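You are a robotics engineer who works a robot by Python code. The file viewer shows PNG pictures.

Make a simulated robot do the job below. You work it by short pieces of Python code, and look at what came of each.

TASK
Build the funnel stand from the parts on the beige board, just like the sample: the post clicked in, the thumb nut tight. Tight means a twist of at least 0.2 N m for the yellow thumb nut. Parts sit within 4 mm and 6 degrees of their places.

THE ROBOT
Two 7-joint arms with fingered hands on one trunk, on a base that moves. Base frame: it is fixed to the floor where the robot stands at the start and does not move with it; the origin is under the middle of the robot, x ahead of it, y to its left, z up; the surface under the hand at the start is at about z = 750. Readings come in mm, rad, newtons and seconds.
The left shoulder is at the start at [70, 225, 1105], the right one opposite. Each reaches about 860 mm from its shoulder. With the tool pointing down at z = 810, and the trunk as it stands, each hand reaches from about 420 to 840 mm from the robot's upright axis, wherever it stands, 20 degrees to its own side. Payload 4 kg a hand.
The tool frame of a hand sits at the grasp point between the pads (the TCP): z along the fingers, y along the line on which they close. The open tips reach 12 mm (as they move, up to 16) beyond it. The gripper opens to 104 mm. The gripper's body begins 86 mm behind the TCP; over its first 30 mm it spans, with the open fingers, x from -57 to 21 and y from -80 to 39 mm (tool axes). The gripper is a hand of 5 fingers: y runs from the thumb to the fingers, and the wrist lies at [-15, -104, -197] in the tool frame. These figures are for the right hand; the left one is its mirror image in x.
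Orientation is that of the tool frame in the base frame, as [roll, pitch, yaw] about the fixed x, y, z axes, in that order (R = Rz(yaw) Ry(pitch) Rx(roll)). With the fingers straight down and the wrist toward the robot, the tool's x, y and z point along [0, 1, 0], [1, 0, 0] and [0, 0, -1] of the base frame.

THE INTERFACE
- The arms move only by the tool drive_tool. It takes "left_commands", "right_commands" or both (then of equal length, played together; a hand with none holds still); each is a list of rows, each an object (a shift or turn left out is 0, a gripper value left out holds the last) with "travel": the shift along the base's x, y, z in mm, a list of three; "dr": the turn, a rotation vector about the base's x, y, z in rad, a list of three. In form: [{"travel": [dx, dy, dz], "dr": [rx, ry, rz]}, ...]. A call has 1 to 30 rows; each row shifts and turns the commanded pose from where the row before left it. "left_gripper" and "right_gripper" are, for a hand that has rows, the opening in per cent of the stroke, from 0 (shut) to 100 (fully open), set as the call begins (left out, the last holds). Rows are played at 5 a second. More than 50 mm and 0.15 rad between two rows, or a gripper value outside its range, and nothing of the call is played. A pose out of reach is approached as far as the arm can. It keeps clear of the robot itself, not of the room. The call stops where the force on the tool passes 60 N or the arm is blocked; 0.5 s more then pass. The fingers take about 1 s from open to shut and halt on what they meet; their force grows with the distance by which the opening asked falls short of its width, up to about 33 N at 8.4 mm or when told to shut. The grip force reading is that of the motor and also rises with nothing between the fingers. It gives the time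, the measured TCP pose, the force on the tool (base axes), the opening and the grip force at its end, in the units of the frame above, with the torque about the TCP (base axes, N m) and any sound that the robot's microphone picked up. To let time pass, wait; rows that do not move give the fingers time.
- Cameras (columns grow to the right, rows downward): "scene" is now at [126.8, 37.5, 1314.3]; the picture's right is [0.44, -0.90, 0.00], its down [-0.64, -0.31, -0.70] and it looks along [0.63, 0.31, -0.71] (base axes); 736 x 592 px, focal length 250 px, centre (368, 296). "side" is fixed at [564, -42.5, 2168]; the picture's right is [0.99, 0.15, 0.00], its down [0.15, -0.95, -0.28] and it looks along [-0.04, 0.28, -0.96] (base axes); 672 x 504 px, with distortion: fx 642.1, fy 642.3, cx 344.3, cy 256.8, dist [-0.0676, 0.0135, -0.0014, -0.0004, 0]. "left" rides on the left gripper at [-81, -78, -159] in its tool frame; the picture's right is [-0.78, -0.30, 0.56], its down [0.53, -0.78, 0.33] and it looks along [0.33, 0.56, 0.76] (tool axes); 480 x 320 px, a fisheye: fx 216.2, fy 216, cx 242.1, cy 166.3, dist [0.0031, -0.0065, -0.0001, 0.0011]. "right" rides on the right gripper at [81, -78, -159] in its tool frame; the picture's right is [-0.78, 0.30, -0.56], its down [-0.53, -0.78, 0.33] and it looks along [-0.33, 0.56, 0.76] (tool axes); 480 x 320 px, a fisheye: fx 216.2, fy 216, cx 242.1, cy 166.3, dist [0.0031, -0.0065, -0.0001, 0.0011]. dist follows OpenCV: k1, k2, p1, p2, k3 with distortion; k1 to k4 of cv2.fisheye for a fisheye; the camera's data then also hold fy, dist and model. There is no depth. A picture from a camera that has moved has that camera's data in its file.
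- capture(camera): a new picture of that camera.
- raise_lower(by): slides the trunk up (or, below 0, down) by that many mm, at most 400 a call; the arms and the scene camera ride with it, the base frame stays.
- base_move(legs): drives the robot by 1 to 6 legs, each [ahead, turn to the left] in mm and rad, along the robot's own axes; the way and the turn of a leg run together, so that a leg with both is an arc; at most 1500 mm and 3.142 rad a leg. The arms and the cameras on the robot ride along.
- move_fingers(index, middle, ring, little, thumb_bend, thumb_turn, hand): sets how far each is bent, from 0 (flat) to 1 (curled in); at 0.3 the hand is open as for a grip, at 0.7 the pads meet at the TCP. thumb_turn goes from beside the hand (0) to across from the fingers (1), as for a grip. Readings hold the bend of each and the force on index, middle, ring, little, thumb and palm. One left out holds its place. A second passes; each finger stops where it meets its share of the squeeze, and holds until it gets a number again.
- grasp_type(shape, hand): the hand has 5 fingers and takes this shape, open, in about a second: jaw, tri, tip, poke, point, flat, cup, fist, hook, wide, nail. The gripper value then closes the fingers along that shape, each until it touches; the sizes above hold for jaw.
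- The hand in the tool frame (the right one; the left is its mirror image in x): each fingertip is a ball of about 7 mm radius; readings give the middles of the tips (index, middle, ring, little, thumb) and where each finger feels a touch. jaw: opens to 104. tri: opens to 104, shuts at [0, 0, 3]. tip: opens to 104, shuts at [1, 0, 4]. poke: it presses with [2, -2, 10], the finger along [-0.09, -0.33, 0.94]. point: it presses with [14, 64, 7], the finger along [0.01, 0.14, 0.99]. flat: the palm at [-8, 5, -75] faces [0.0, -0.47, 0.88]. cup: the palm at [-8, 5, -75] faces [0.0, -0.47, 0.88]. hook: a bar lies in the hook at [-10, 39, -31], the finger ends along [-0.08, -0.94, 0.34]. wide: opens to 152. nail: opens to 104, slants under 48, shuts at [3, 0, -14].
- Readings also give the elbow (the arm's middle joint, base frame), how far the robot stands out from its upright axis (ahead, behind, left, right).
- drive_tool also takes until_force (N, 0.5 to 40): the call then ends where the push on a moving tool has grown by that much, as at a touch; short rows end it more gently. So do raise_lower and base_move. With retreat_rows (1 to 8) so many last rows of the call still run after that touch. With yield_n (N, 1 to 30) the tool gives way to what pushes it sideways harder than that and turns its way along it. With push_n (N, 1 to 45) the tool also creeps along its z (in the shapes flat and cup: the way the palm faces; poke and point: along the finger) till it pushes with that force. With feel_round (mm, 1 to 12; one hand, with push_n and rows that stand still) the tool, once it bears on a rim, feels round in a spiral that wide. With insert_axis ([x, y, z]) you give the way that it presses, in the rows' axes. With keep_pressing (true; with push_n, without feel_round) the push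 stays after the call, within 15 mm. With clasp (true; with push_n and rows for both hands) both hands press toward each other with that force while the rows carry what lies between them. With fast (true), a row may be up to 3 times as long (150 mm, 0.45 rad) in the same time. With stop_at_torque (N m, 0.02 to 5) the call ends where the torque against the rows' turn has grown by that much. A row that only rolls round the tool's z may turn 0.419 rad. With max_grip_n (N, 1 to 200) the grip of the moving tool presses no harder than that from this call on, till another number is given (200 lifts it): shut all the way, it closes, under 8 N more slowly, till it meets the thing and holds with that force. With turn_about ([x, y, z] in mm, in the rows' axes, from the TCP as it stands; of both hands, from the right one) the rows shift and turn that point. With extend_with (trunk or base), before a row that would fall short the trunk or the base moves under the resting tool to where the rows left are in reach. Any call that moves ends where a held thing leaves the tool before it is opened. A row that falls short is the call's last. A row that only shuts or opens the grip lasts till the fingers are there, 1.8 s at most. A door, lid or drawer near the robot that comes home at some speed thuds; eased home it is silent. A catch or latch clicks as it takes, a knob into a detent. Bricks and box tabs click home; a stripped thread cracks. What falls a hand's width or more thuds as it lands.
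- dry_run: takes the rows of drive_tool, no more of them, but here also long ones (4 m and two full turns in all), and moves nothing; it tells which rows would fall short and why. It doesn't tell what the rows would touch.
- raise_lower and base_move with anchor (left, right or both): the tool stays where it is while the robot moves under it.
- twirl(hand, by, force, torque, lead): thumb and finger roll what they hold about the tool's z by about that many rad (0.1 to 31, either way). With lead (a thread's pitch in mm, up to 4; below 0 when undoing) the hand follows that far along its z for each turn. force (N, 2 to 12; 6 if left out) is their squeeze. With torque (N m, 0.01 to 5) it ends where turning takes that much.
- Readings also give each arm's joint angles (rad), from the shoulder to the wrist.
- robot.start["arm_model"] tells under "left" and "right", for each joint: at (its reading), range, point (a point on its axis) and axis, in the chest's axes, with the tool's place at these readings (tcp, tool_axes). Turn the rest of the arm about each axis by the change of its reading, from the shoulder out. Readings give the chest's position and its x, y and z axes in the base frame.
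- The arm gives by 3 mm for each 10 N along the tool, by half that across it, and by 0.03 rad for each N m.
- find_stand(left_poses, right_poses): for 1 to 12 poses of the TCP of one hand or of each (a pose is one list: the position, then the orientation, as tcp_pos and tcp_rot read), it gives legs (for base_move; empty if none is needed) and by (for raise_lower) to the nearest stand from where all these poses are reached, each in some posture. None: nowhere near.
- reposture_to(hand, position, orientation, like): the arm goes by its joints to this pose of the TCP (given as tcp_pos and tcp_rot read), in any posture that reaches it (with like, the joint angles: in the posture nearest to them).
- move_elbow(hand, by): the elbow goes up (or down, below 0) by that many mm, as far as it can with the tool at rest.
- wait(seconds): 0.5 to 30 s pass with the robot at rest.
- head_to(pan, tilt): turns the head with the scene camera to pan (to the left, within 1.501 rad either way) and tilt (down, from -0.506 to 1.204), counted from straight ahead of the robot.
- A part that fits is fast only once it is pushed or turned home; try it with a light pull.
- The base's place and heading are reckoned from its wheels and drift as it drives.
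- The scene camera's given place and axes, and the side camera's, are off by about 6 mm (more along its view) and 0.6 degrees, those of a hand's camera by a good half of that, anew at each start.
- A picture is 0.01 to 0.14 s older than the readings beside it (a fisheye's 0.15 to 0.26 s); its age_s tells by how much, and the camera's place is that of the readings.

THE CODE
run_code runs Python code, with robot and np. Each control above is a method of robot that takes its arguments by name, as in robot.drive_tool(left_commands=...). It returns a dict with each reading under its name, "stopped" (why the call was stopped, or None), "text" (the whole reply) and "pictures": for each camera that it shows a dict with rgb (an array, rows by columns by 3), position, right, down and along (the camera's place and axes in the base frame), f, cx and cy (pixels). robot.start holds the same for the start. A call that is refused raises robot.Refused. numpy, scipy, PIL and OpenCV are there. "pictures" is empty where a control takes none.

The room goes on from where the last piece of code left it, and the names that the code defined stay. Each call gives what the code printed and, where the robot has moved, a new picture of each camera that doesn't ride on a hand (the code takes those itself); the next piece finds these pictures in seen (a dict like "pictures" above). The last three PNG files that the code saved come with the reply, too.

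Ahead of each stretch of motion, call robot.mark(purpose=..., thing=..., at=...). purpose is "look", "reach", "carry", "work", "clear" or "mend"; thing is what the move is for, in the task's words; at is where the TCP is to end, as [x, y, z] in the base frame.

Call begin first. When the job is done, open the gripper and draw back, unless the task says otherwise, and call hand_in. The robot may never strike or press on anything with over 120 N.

Request:
begin()

```text
The code runs in /workdir/runs/start0.
t: 0.0
left_tcp_pos: [349.5, 354.6, 1115.5]
left_tcp_rot: [3.14, 0.0, 1.571]
left_force: [0.3, -0.1, 0.8]
left_ft_torque: [0.0, 0.01, -0.03]
left_gripper_width: 103.5
left_gripper_force: 0.0
left_shape: jaw
left_bend: [0.3, 0.3, 0.3, 0.3, 0.3, 0.97]
left_finger forces: [0.0, 0.1, 0.1, 0.0, 0.0, 0.0]
left_fingertips: [[-6.1, 58.4, 4.1], [10.7, 59.0, 3.7], [28.1, 60.7, -0.1], [43.0, 56.9, -19.3], [0.1, -59.1, 1.7]]
left_joint angles: [0.756, 1.932, -0.077, 2.269, 1.876, -1.374, 0.634]
left_elbow: [2.8, 532.4, 1203.7]
right_tcp_pos: [490.3, -60.5, 1032.3]
right_tcp_rot: [-3.141, -0.001, 1.569]
right_force: [-0.1, -1.2, -0.6]
right_ft_torque: [-0.03, -0.02, 0.0]
right_gripper_width: 103.6
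right_gripper_force: 0.1
right_shape: jaw
right_bend: [0.3, 0.3, 0.3, 0.3, 0.3, 0.97]
right_finger forces: [0.0, 0.0, 0.0, 0.1, 0.0, 0.0]
right_fingertips: [[6.2, 57.9, 3.2], [-11.4, 59.1, 4.0], [-27.1, 59.6, 0.1], [-42.8, 57.1, -18.4], [0.3, -59.2, 1.9]]
right_joint angles: [1.922, 0.559, -1.545, 2.035, -1.852, 1.566, -1.669]
right_elbow: [342.6, -383.4, 1204.1]
trunk travel left (down, up): [-600.0, 340.0]
robot x, y, heading: [2.0, 1.4, 0.004]
stands out: [567.0, 270.0, 613.0, 444.0]
chest position: [0.3, -1.0, 1105.2]
chest axes: [[1.0, 0.0, -0.0001], [0.0, 1.0, -0.0001], [0.0001, 0.0001, 1.0]]
head pan, tilt: [0.454, 0.791]
at 0 s; pictures: scene, side
```

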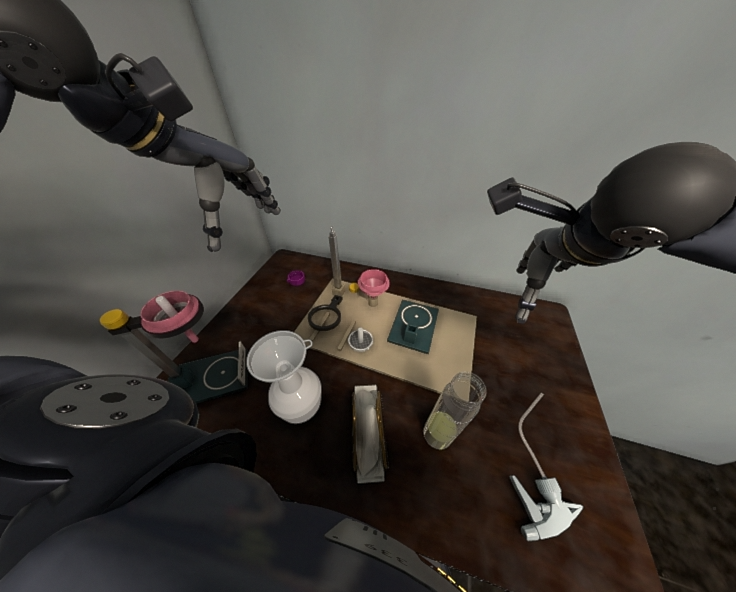

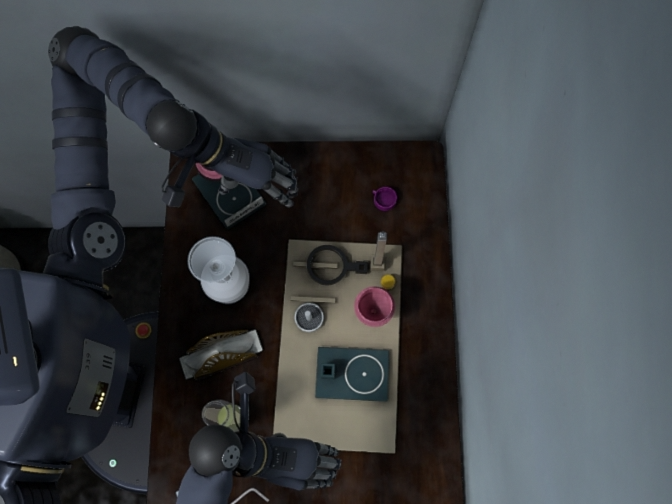

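```python
from PIL import Image
import cv2, json
print(robot.start.keys())
P0=robot.start['pictures']
for k,v in P0.items(): print(k,{a:b for a,b in v.items() if a!='rgb'})
def crop(p,box,s,name):
    im=Image.fromarray(p['rgb']).crop(box); im=im.resize((int(im.width*s),int(im.height*s)),Image.BICUBIC); im.save(name)
crop(P0['scene'],(80,210,500,440),3.5,'a.png')
crop(P0['side'],(170,140,440,470),4,'b.png')
L=robot.capture(camera='left');R=robot.capture(camera='right')
print(L.keys())
L=L['pictures']['left'];R=R['pictures']['right']
Image.fromarray(np.vstack([L['rgb'],R['rgb']])).resize((960,1280),Image.BICUBIC).save('c.png')
print(robot.start['arm_model'])
```

```text
dict_keys(['stopped', 'text', 't', 'left_tcp_pos', 'left_tcp_rot', 'left_force', 'left_ft_torque', 'left_gripper_width', 'left_gripper_force', 'left_shape', 'left_bend', 'left_finger forces', 'left_fingertips', 'left_joint angles', 'left_elbow', 'right_tcp_pos', 'right_tcp_rot', 'right_force', 'right_ft_torque', 'right_gripper_width', 'right_gripper_force', 'right_shape', 'right_bend', 'right_finger forces', 'right_fingertips', 'right_joint angles', 'right_elbow', 'trunk travel left (down, up)', 'robot x, y, heading', 'stands out', 'chest position', 'chest axes', 'head pan, tilt', 'pictures', 'arm_model'])
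scene {'position': array([ 126.8,   37.5, 1314.3]), 'right': array([ 4.38e-01, -8.99e-01,  1.00e-04]), 'down': array([-0.6391, -0.3114, -0.7032]), 'along': array([ 0.6322,  0.308 , -0.7109]), 'f': 249.8, 'cx': 368.0, 'cy': 296.0, 'age_s': 0.042}
right {'position': array([ 413.3,   20.8, 1189.1]), 'right': array([ 0.2965, -0.7765,  0.556 ]), 'down': array([-0.7768, -0.5347, -0.3326]), 'along': array([ 0.5556, -0.3333, -0.7617]), 'f': 216.2, 'cx': 242.1, 'cy': 166.3, 'fy': 216.0, 'dist': array([ 0.0031, -0.0065, -0.0001,  0.0011]), 'model': 'fisheye', 'age_s': 0.181}
left {'position': array([ 271.2,  272.6, 1275.8]), 'right': array([-0.295 , -0.7769, -0.5561]), 'down': array([-0.7782,  0.5331, -0.3319]), 'along': array([ 0.5544,  0.3349, -0.7619]), 'f': 216.2, 'cx': 242.1, 'cy': 166.3, 'fy': 216.0, 'dist': array([ 0.0031, -0.0065, -0.0001,  0.0011]), 'model': 'fisheye', 'age_s': 0.177}
side {'position': array([ 564. ,  -42.5, 2168. ]), 'right': array([0.9881, 0.154 , 0.    ]), 'down': array([ 0.1478, -0.9483, -0.281 ]), 'along': array([-0.0433,  0.2776, -0.9597]), 'f': 642.1, 'cx': 344.3, 'cy': 256.8, 'fy': 642.3, 'dist': array([-0.0676,  0.0135, -0.0014, -0.0004,  0.    ]), 'model': 'radial', 'age_s': 0.042}
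dict_keys(['stopped', 'text', 'taken', 'pictures'])
{'left': {'at': [0.75625, 1.93243, -0.07662, 2.26858, 1.87553, -1.37323, 0.63321], 'range': [[-1.15192, 2.96706], [-0.40143, 2.56563], [-2.56563, 2.56563], [0.03491, 2.51327], [-2.86234, 2.86234], [-2.00713, 2.00713], [-3.00197, 3.00197]], 'point': [[69.9, 154.9, 0.1], [69.9, 224.9, 0.1], [45.8, 317.5, 25.6], [5.2, 534.0, 97.7], [85.8, 491.2, 141.4], [243.7, 368.9, 208.7], [276.9, 368.9, 164.8]], 'axis': [[0.0, -1.0, -0.0001], [0.7273, -0.0001, 0.6863], [0.2429, -0.9353, -0.2575], [0.5843, 0.3529, -0.7308], [-0.7494, 0.5802, -0.319], [-0.4724, -0.8061, -0.3564], [-0.6021, -0.0002, 0.7984]], 'slides': [False, False, False, False, False, False, False], 'tcp': [348.3, 353.9, 11.5], 'tool_axes': [[-0.0001, 1.0, 0.0002], [1.0, 0.0001, 0.0003], [0.0003, 0.0002, -1.0]]}, 'right': {'at': [1.92178, 0.5592, -1.54479, 2.03523, -1.85267, 1.56556, -1.66784], 'range': [[-1.15192, 2.96706], [-0.40143, 2.56563], [-2.56563, 2.56563], [0.03491, 2.51327], [-2.86234, 2.86234], [-2.00713, 2.00713], [-3.00197, 3.00197]], 'point': [[69.9, -155.1, 0.1], [69.9, -225.1, 0.0], [148.7, -277.7, 28.9], [342.3, -383.2, 100.4], [368.9, -286.4, 112.9], [385.9, -76.6, 124.3], [419.0, -76.6, 80.4]], 'axis': [[0.0, -1.0, -0.0001], [0.344, 0.0001, -0.939], [0.796, -0.5305, 0.2916], [-0.3568, -0.0221, 0.9339], [0.0806, 0.9953, 0.0543], [-0.7947, 0.0971, -0.5992], [0.602, 0.0002, -0.7985]], 'slides': [False, False, False, False, False, False, False], 'tcp': [490.4, -61.6, -72.9], 'tool_axes': [[0.0, 1.0, 0.0002], [1.0, 0.0, 0.0002], [0.0002, 0.0002, -1.0]]}}
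at 0 s; pictures: a.png, b.png, c.png
```

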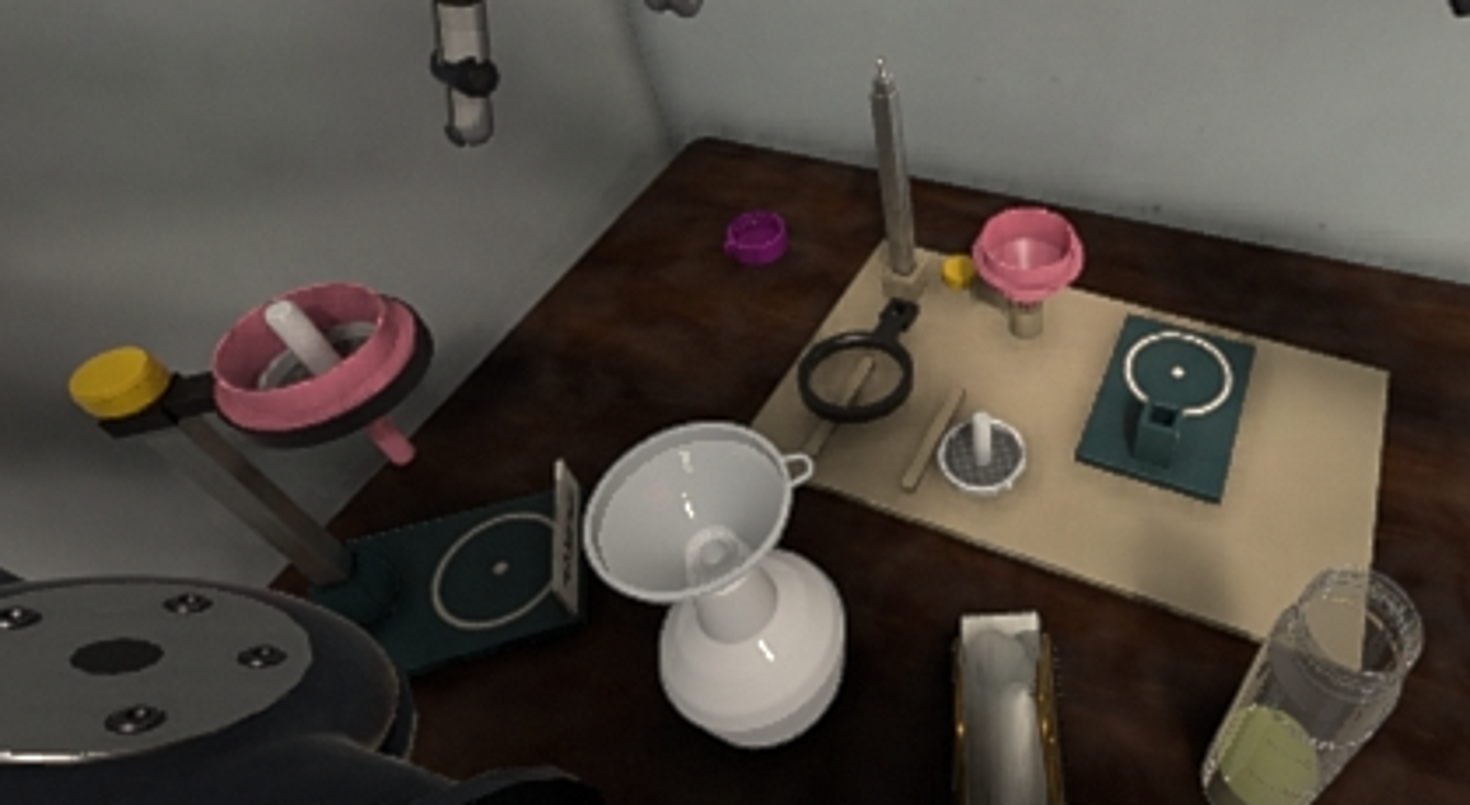

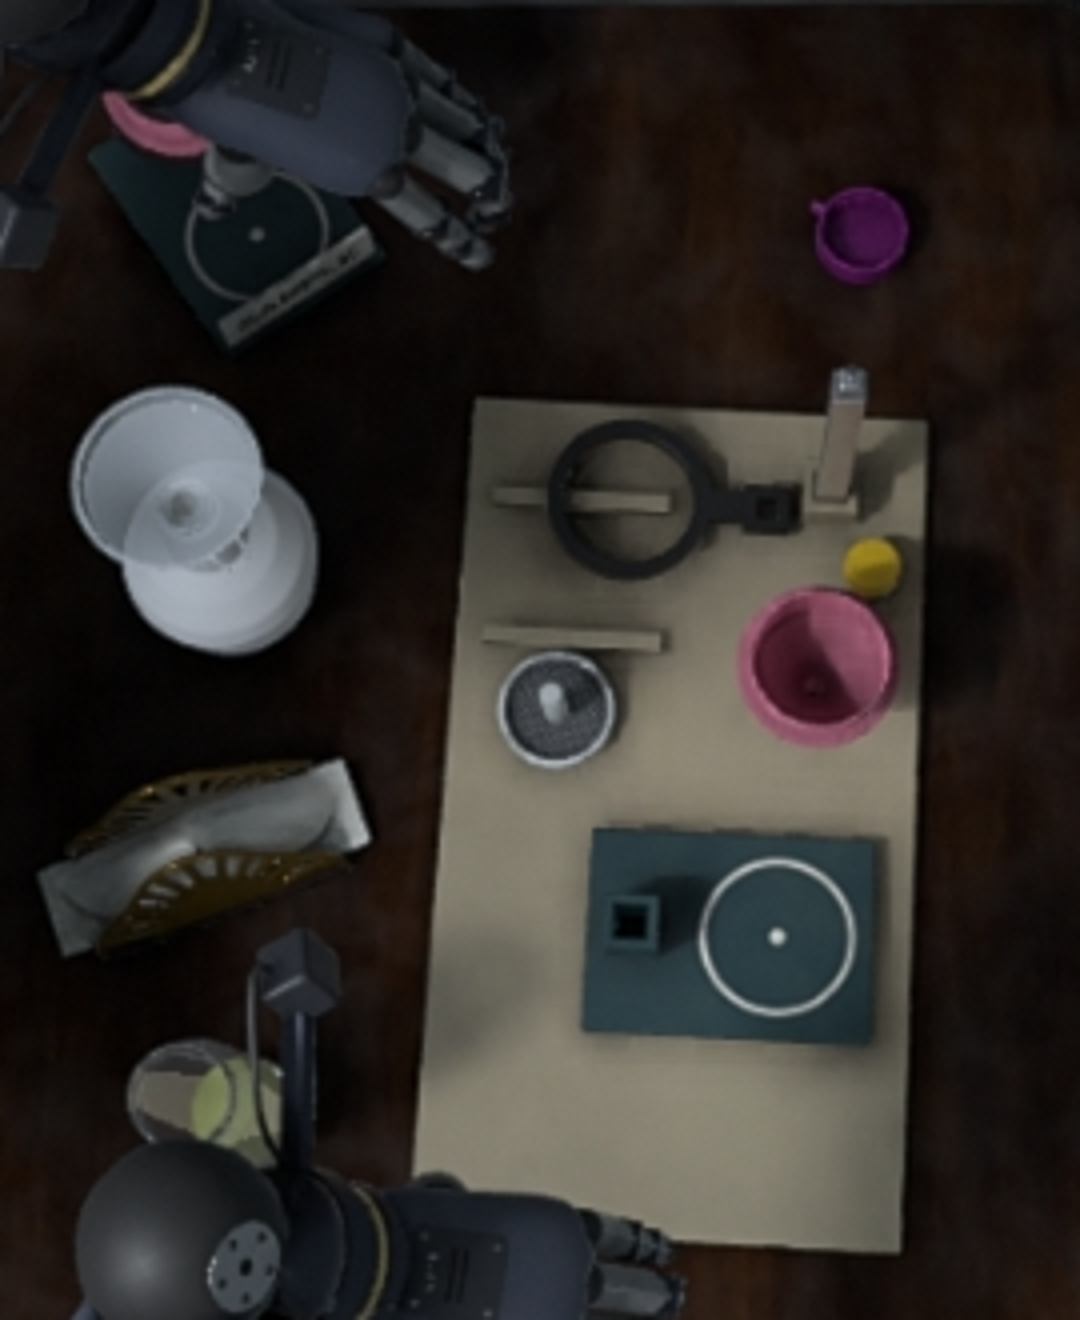

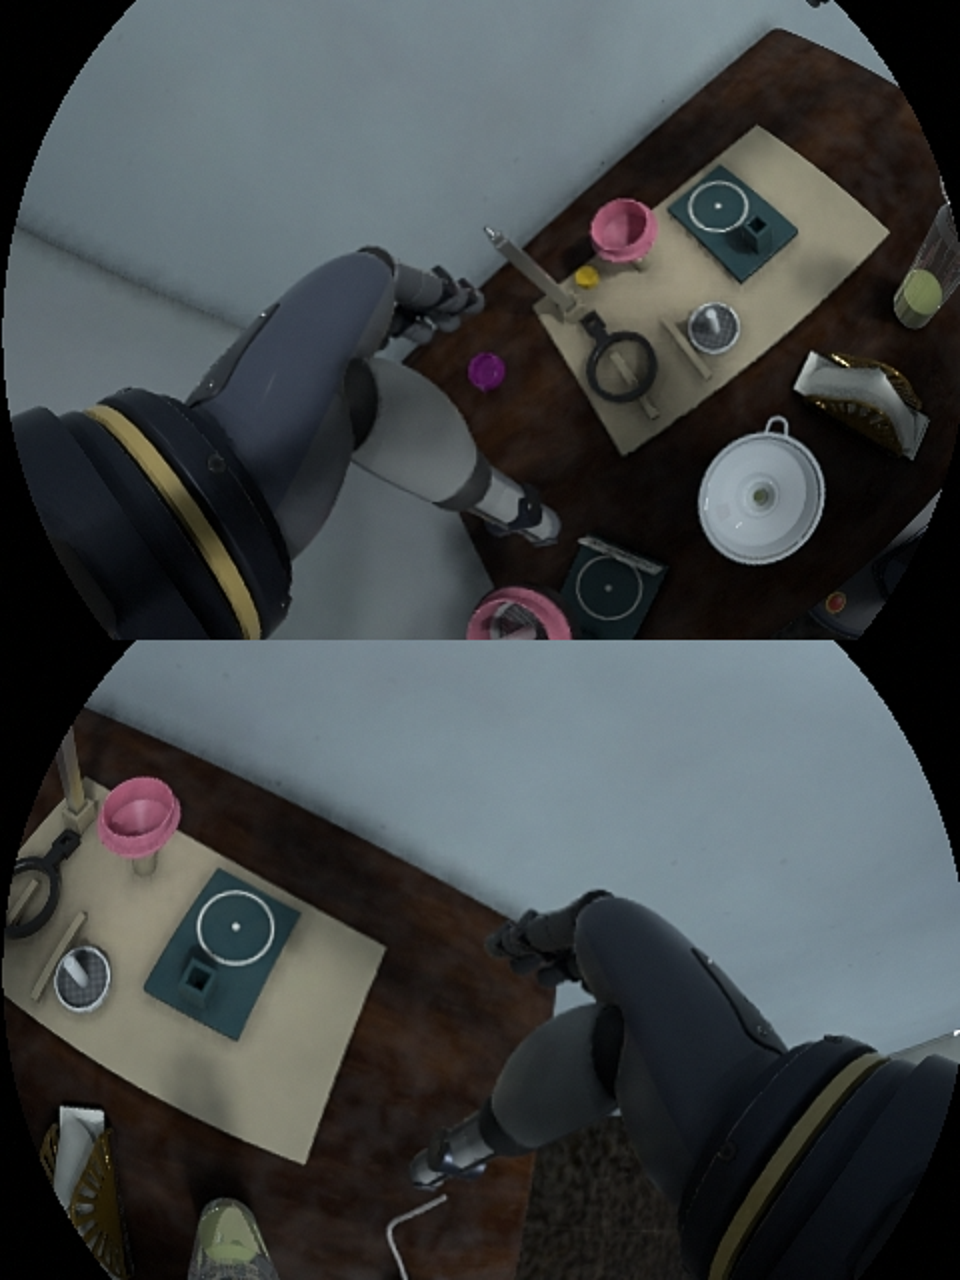

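```python
from scipy.spatial.transform import Rotation as Rot
from scipy.optimize import least_squares
from PIL import ImageDraw
np.set_printoptions(precision=2,suppress=True,linewidth=150)
def cap(c,n=6):
    ps=[robot.capture(camera=c)['pictures'][c] for i in range(n)]
    p=dict(ps[-1]); p['rgb']=np.mean([q['rgb'].astype(float) for q in ps],0).round().astype(np.uint8); p['name']=c
    return p
def Rc(p): return np.array([p['right'],p['down'],p['along']],float)
def proj(p,X):
    X=np.atleast_2d(np.array(X,float)); c=(X-p['position'])@Rc(p).T
    f=p['f'];fy=p.get('fy',f);m=p.get('model')
    if m=='fisheye':
        r=np.hypot(c[:,0],c[:,1]);th=np.arctan2(r,c[:,2]);k=p['dist']
        td=th*(1+k[0]*th**2+k[1]*th**4+k[2]*th**6+k[3]*th**8)
        x=c[:,0]/np.maximum(r,1e-9)*td;y=c[:,1]/np.maximum(r,1e-9)*td
    else:
        x=c[:,0]/c[:,2];y=c[:,1]/c[:,2]
        if m=='radial':
            k1,k2,p1,p2,k3=p['dist'];r2=x*x+y*y;g=1+k1*r2+k2*r2**2+k3*r2**3
            x,y=x*g+2*p1*x*y+p2*(r2+2*x*x),y*g+p1*(r2+2*y*y)+2*p2*x*y
    return np.stack([p['cx']+f*x,p['cy']+fy*y],1)
def ray(p,uv):
    f=p['f'];fy=p.get('fy',f);m=p.get('model')
    x=(uv[0]-p['cx'])/f;y=(uv[1]-p['cy'])/fy
    if m=='fisheye':
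        td=np.hypot(x,y);k=p['dist'];th=td
        for i in range(10): th=td/(1+k[0]*th**2+k[1]*th**4+k[2]*th**6+k[3]*th**8)
        d=np.array([x/td*np.sin(th),y/td*np.sin(th),np.cos(th)])
    elif m=='radial':
        q=cv2.undistortPoints(np.array([[[x,y]]]),np.eye(3),np.array(p['dist']))[0,0]; d=np.array([q[0],q[1],1])
    else: d=np.array([x,y,1])
    d=Rc(p).T@d; return d/np.linalg.norm(d)
def onz(p,uv,z):
    d=ray(p,uv);o=np.array(p['position']);return o+d*(z-o[2])/d[2]
def tri(*obs):
    A=np.zeros((3,3));b=np.zeros(3)
    for p,uv in obs:
        d=ray(p,uv);M=np.eye(3)-np.outer(d,d);A+=M;b+=M@p['position']
    X=np.linalg.solve(A,b)
    return X,[np.round(proj(p,X)[0]-uv,1) for p,uv in obs]
def zoom(p,box,s,name=None,gamma=0.7,pts=None,lines=None,grid=10):
    a=p['rgb'][box[1]:box[3],box[0]:box[2]].astype(float)/255
    a=(a**gamma*255).astype(np.uint8)
    im=Image.fromarray(a).resize((a.shape[1]*s,a.shape[0]*s),Image.LANCZOS)
    d=ImageDraw.Draw(im)
    T=lambda q:((q[0]-box[0]+.5)*s,(q[1]-box[1]+.5)*s)
    if grid:
        for u in range(-(-box[0]//grid)*grid,box[2],grid):
            x=T((u,0))[0];d.line([(x,0),(x,8)],fill='yellow');d.text((x+2,8),str(u),fill='yellow')
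        for v in range(-(-box[1]//grid)*grid,box[3],grid):
            y=T((0,v))[1];d.line([(0,y),(8,y)],fill='yellow');d.text((10,y-5),str(v),fill='yellow')
    if pts is not None:
        for q in proj(p,pts):
            x,y=T(q);d.ellipse([x-2,y-2,x+2,y+2],fill='red')
    if lines is not None:
        for l in lines: d.line([T(q) for q in proj(p,l)],fill=(0,255,0),width=1)
    if name: im.save(name)
    return im
S0=cap('scene',8);D0=cap('side',8);L0=cap('left',8);R0=cap('right',8)
zoom(S0,(290,220,450,370),8,'a.png')
zoom(S0,(90,275,260,410),8,'b.png')
zoom(L0,(230,55,450,235),6,'c.png')
```

```text
at 0 s; pictures: a.png, b.png, c.png
```

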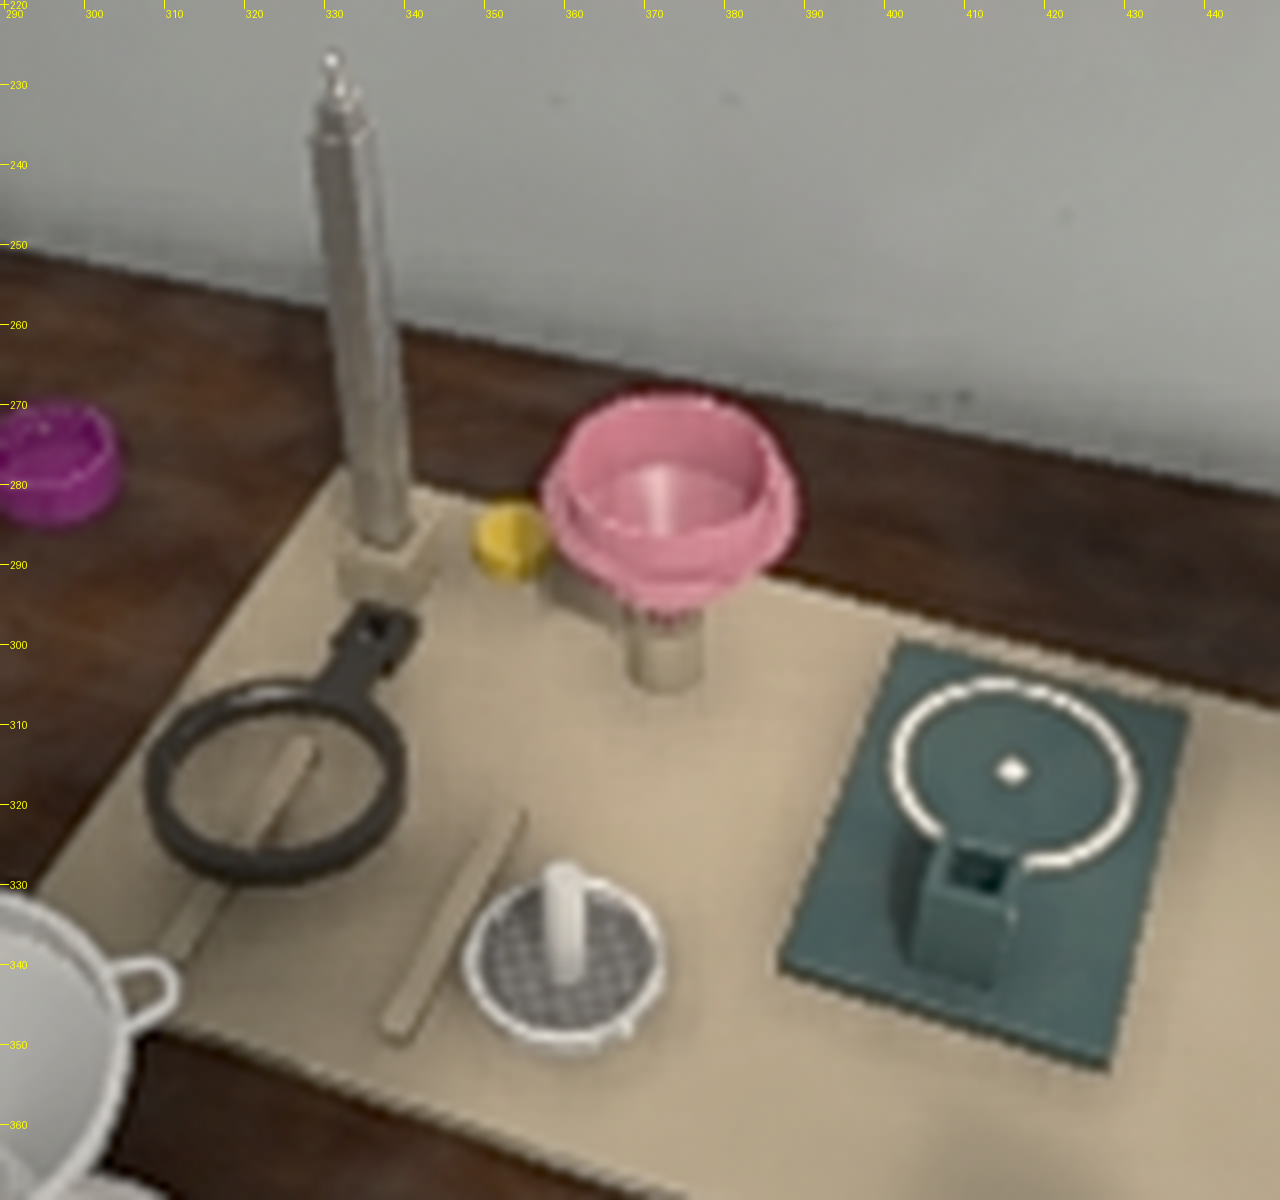

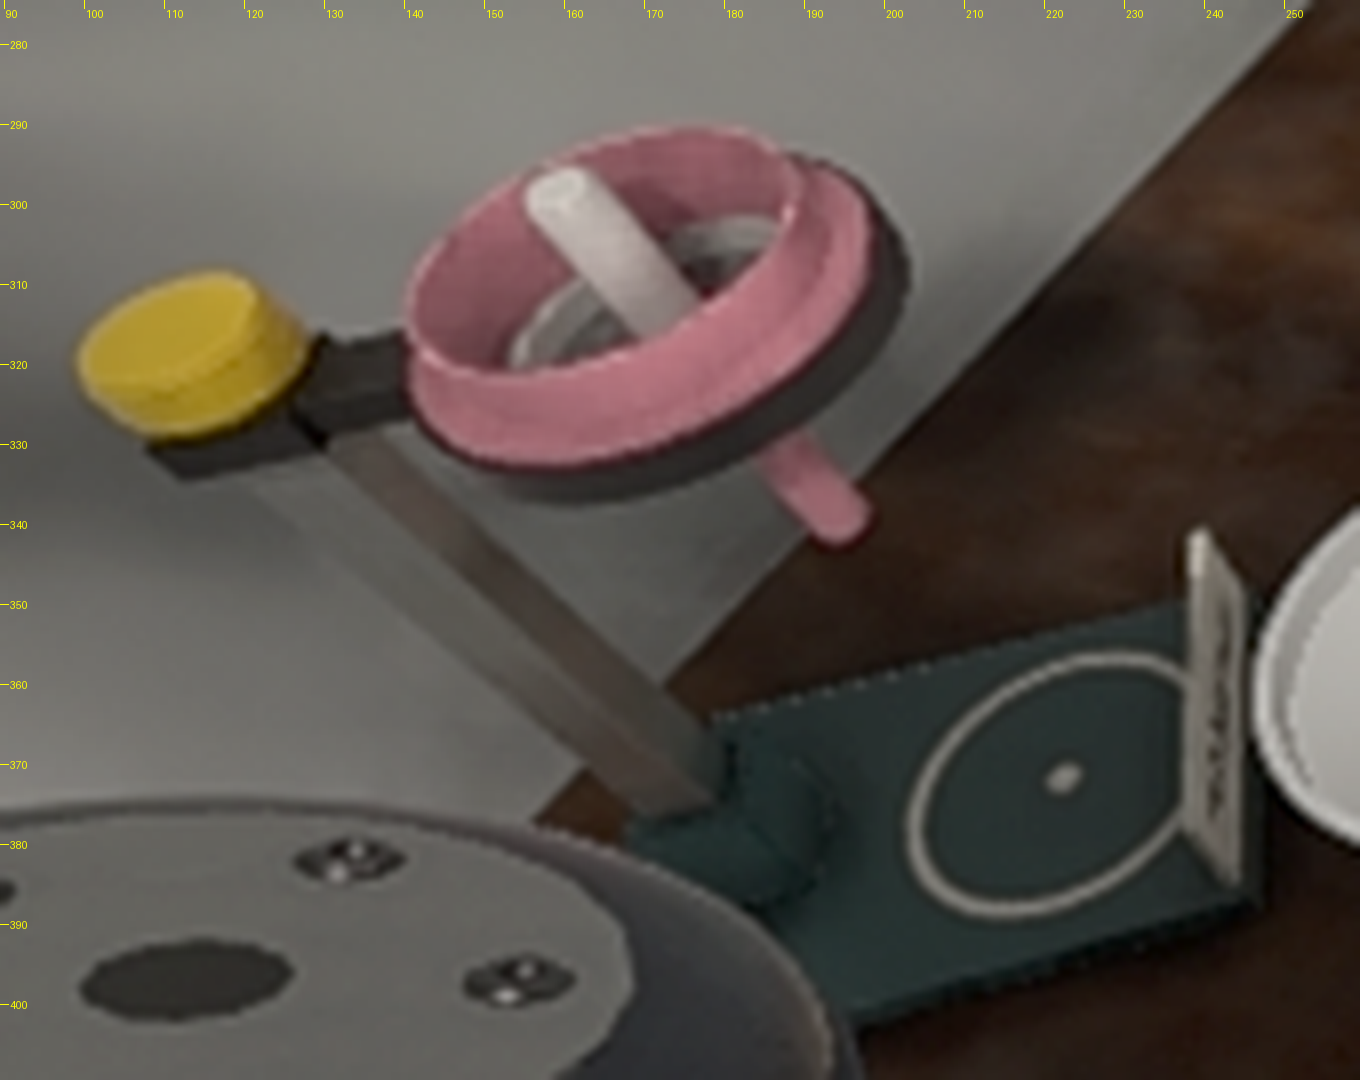

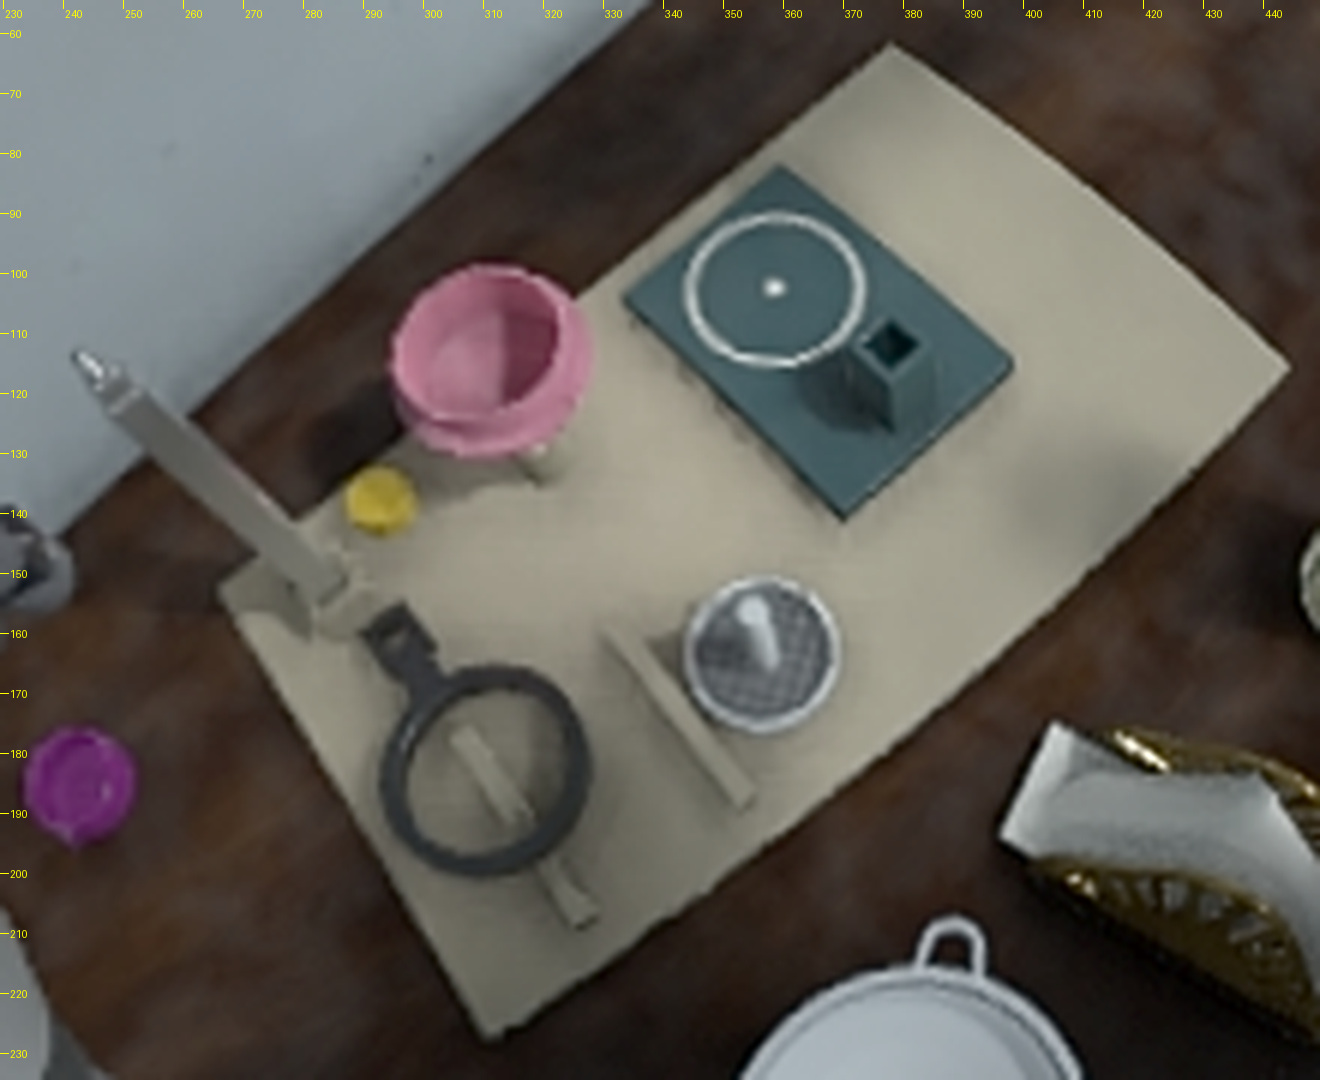

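```python
zoom(D0,(280,225,410,345),10,'a.png')
zoom(D0,(265,335,410,460),9,'b.png')
zoom(R0,(0,30,200,270),6,'c.png')
```

```text
at 0 s; pictures: a.png, b.png, c.png
```

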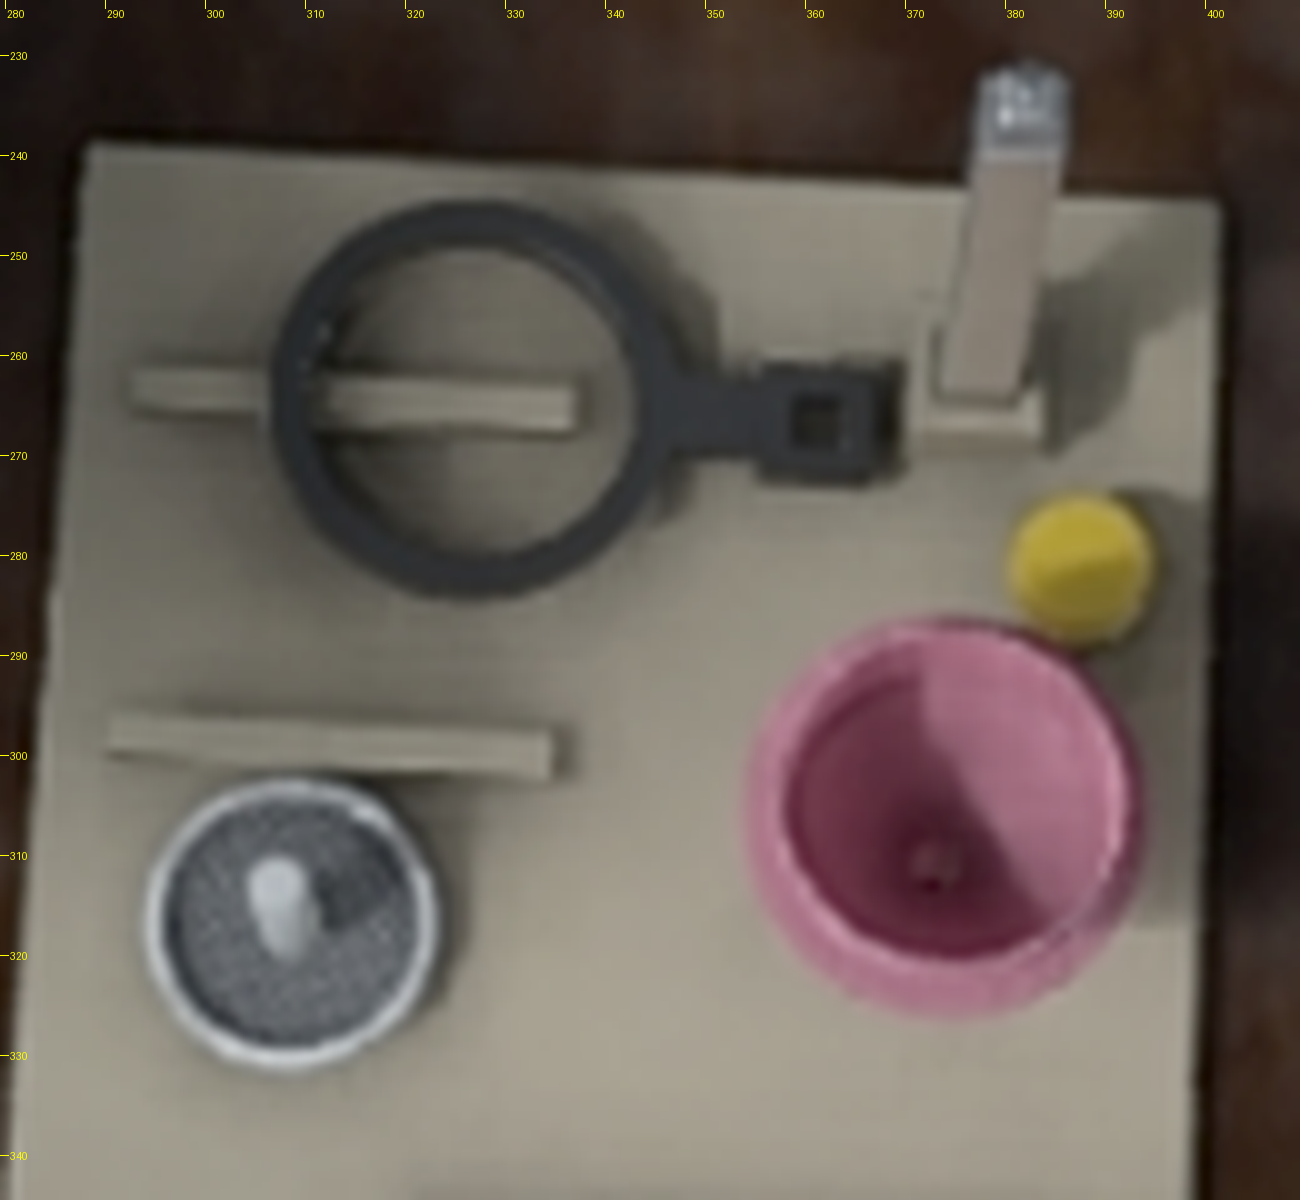

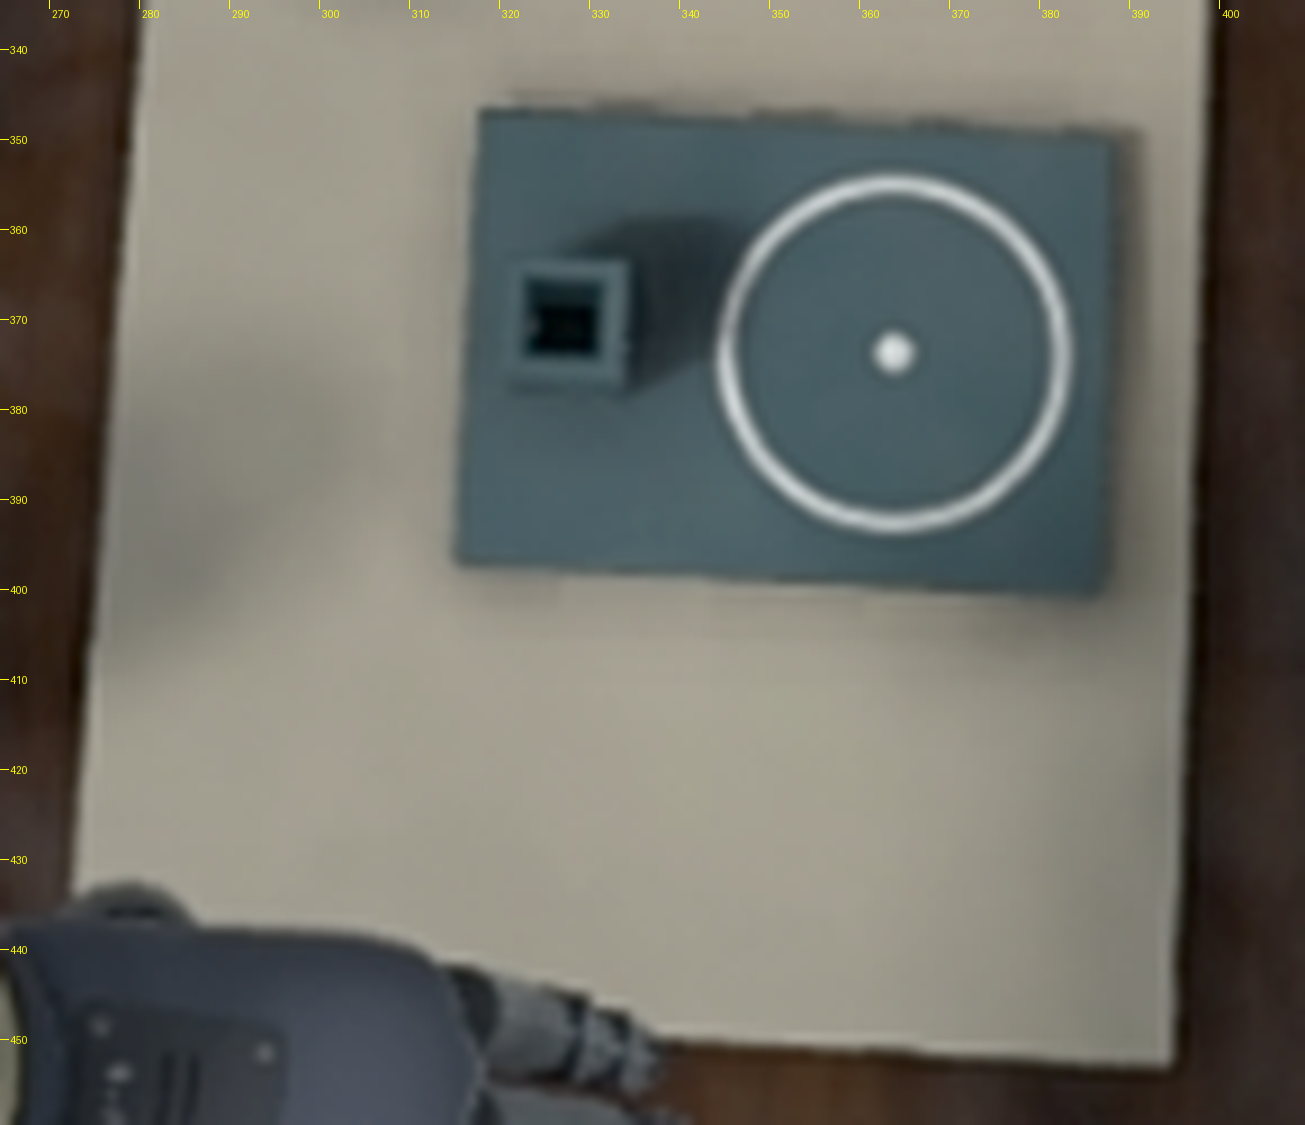

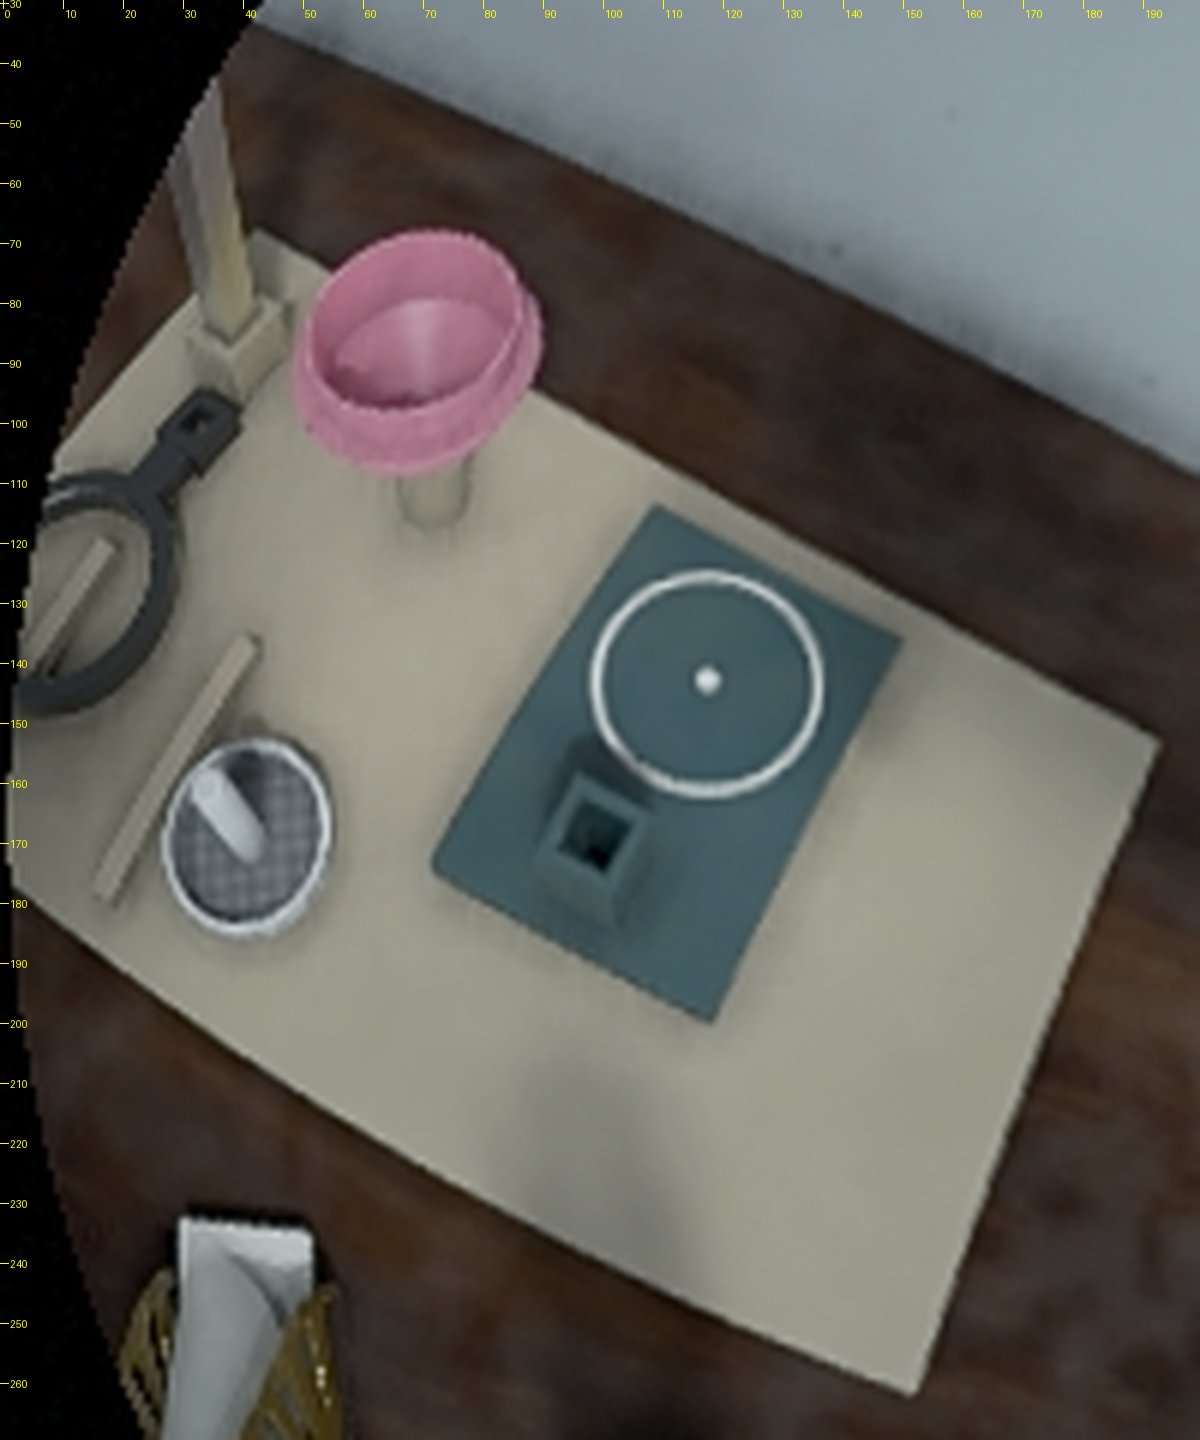

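```python
PICS={'S0':S0,'D0':D0,'L0':L0,'R0':R0}
OBS=[]
def add(pn,box,s,d,sig=0.4):
    for k,v in d.items(): OBS.append((pn,k,np.array([box[0]+v[0]/s-.5,box[1]+v[1]/s-.5]),sig))
add('S0',(290,220),8,dict(dot=(1012,770),bFL=(898,638),bFR=(1190,712),bNR=(1110,1062),bNL=(780,962),sock=(978,868),sv=(564,875),stud=(331,58),rh=(376,627),nut=(511,533),fun=(668,465),rc=(277,775)))
add('L0',(230,55),6,dict(dot=(774,287),bFL=(623,298),bFR=(778,163),bNR=(1015,365),bNL=(843,518),sock=(890,345),sv=(752,610),stud=(80,357),rh=(397,637),nut=(378,495),fun=(478,342),rc=(485,767),BFL=(216,593),BFR=(890,42),BNR=(1292,368),BNL=(487,1040)))
add('D0',(280,225),10,dict(sv=(277,884),stud=(1023,85),rh=(818,420),nut=(1083,560),fun=(955,792),rc=(470,395),BNL=(88,143),BFL=(1221,203)))
add('D0',(265,335),9,dict(dot=(894,352),bNL=(480,108),bFL=(1116,138),bFR=(1108,595),bNR=(454,563),sock=(564,317),BFR=(1174,1067)))
add('R0',(0,30),6,dict(dot=(708,680),bFL=(656,504),bFR=(904,638),bNR=(712,1022),bNL=(432,868),sock=(596,836),sv=(205,786),rh=(197,420),fun=(415,320),BFL=(258,228),BFR=(1162,742),BNR=(915,1395)))
CAMS=['scene','side','left','right']
CAL={c:np.zeros(6) for c in CAMS}
def cor(p,e=None):
    e=CAL[p['name']] if e is None else e
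    q=dict(p);R=Rc(p);q['position']=np.array(p['position'])+R.T@e[:3]
    R2=Rot.from_rotvec(e[3:]).as_matrix().T@R
    q['right'],q['down'],q['along']=R2;return q
def BA(extra=None,verbose=True):
    names=sorted({o[1] for o in OBS if sum(1 for q in OBS if q[1]==o[1])>1})
    X0=[tri(*[(cor(PICS[o[0]]),o[2]) for o in OBS if o[1]==n])[0] for n in names]
    x0=np.r_[np.concatenate([CAL[c] for c in CAMS]),np.ravel(X0)]
    def res(x,show=False):
        E={c:x[6*i:6*i+6] for i,c in enumerate(CAMS)};X=dict(zip(names,x[24:].reshape(-1,3)))
        PP={k:cor(p,E[p['name']]) for k,p in PICS.items()}
        r=[]
        for pn,k,uv,sg in OBS:
            if k in X:
                d=(proj(PP[pn],X[k])[0]-uv);r+=list(d/sg)
                if show and np.hypot(*d)>2*sg: print('  big',pn,k,d)
        for c in CAMS:
            s=1 if c in('scene','side') else .55
            r+=list(E[c][:3]/(np.array([4,4,7])*s))+list(E[c][3:]/(0.007*s))
        for a,b in [('bFL','dot'),('bFR','dot'),('bNL','dot'),('bNR','dot'),('BFL','BFR'),('BNL','BFR'),('BNR','BFR')]: r.append((X[a][2]-X[b][2])/0.4)
        if extra: r+=list(extra(X))
        return np.array(r)
    s=least_squares(res,x0,loss='soft_l1',x_scale='jac');res(s.x,True)
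    for i,c in enumerate(CAMS): CAL[c]=s.x[6*i:6*i+6]
    X=dict(zip(names,s.x[24:].reshape(-1,3)))
    if verbose:
        for c in CAMS: print(c,CAL[c][:3],np.degrees(CAL[c][3:]))
        for k,v in X.items(): print(k,v)
    return X
X=BA()
for a,b in [('bNL','bFL'),('bNR','bFR'),('BNL','BFL'),('BNR','BFR'),('bNR','bNL'),('bFR','bFL'),('BFR','BFL'),('sock','dot'),('rc','rh')]:
    d=X[b]-X[a];print(a,b,np.linalg.norm(d[:2]),np.degrees(np.arctan2(d[1],d[0])))
```

```text
scene [-0.45  4.18  3.89] [-0.33  0.16 -0.09]
side [ 0.39 -0.73  3.03] [0.02 0.37 0.04]
left [-0.35  0.67  1.25] [-0.48 -0.14  0.02]
right [ 2.64 -0.33 -1.39] [-0.1   0.02  0.04]
BFL [636.01 417.98 754.92]
BFR [681.72 -42.17 754.95]
BNL [375.82 392.19 754.96]
BNR [420.05 -66.39 754.93]
bFL [637.63 171.51 765.3 ]
bFR [650.54  63.33 765.28]
bNL [483.63 154.96 765.23]
bNR [494.75  47.38 765.2 ]
dot [593.13 112.44 765.29]
fun [592.26 247.38 857.65]
nut [614.74 322.86 776.29]
rc [473.56 340.22 773.5 ]
rh [551.73 347.79 769.74]
sock [513.55 103.63 809.32]
stud [583.05 360.47 987.2 ]
sv [452.3  216.39 813.91]
bNL bFL 154.89516612060444 6.135419699420961
bNR bFR 156.60389968597283 5.8449084202016195
BNL BFL 261.46437025571635 5.661677535924771
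BNR BFR 262.78499874502717 5.2878788368842375
bNR bNL 108.1503341649237 95.90484391497549
bFR bFL 108.95091564138721 96.80409472098185
BFR BFL 462.4192362261301 95.67288645486472
sock dot 80.0688886235806 6.316647609196132
rc rh 78.53954378214361 5.531030261145484
at 0 s; pictures: none, as the robot has not moved
```

```python
s0,d0,l0,r0=[cor(p) for p in (S0,D0,L0,R0)]
zoom(D0,(170,145,290,310),7,'a.png',gamma=.55)
zoom(L0,(220,195,430,320),6,'b.png',gamma=.55)
zoom(S0,(235,320,500,490),5,'c.png',gamma=.6)
```

```text
at 0 s; pictures: a.png, b.png, c.png
```

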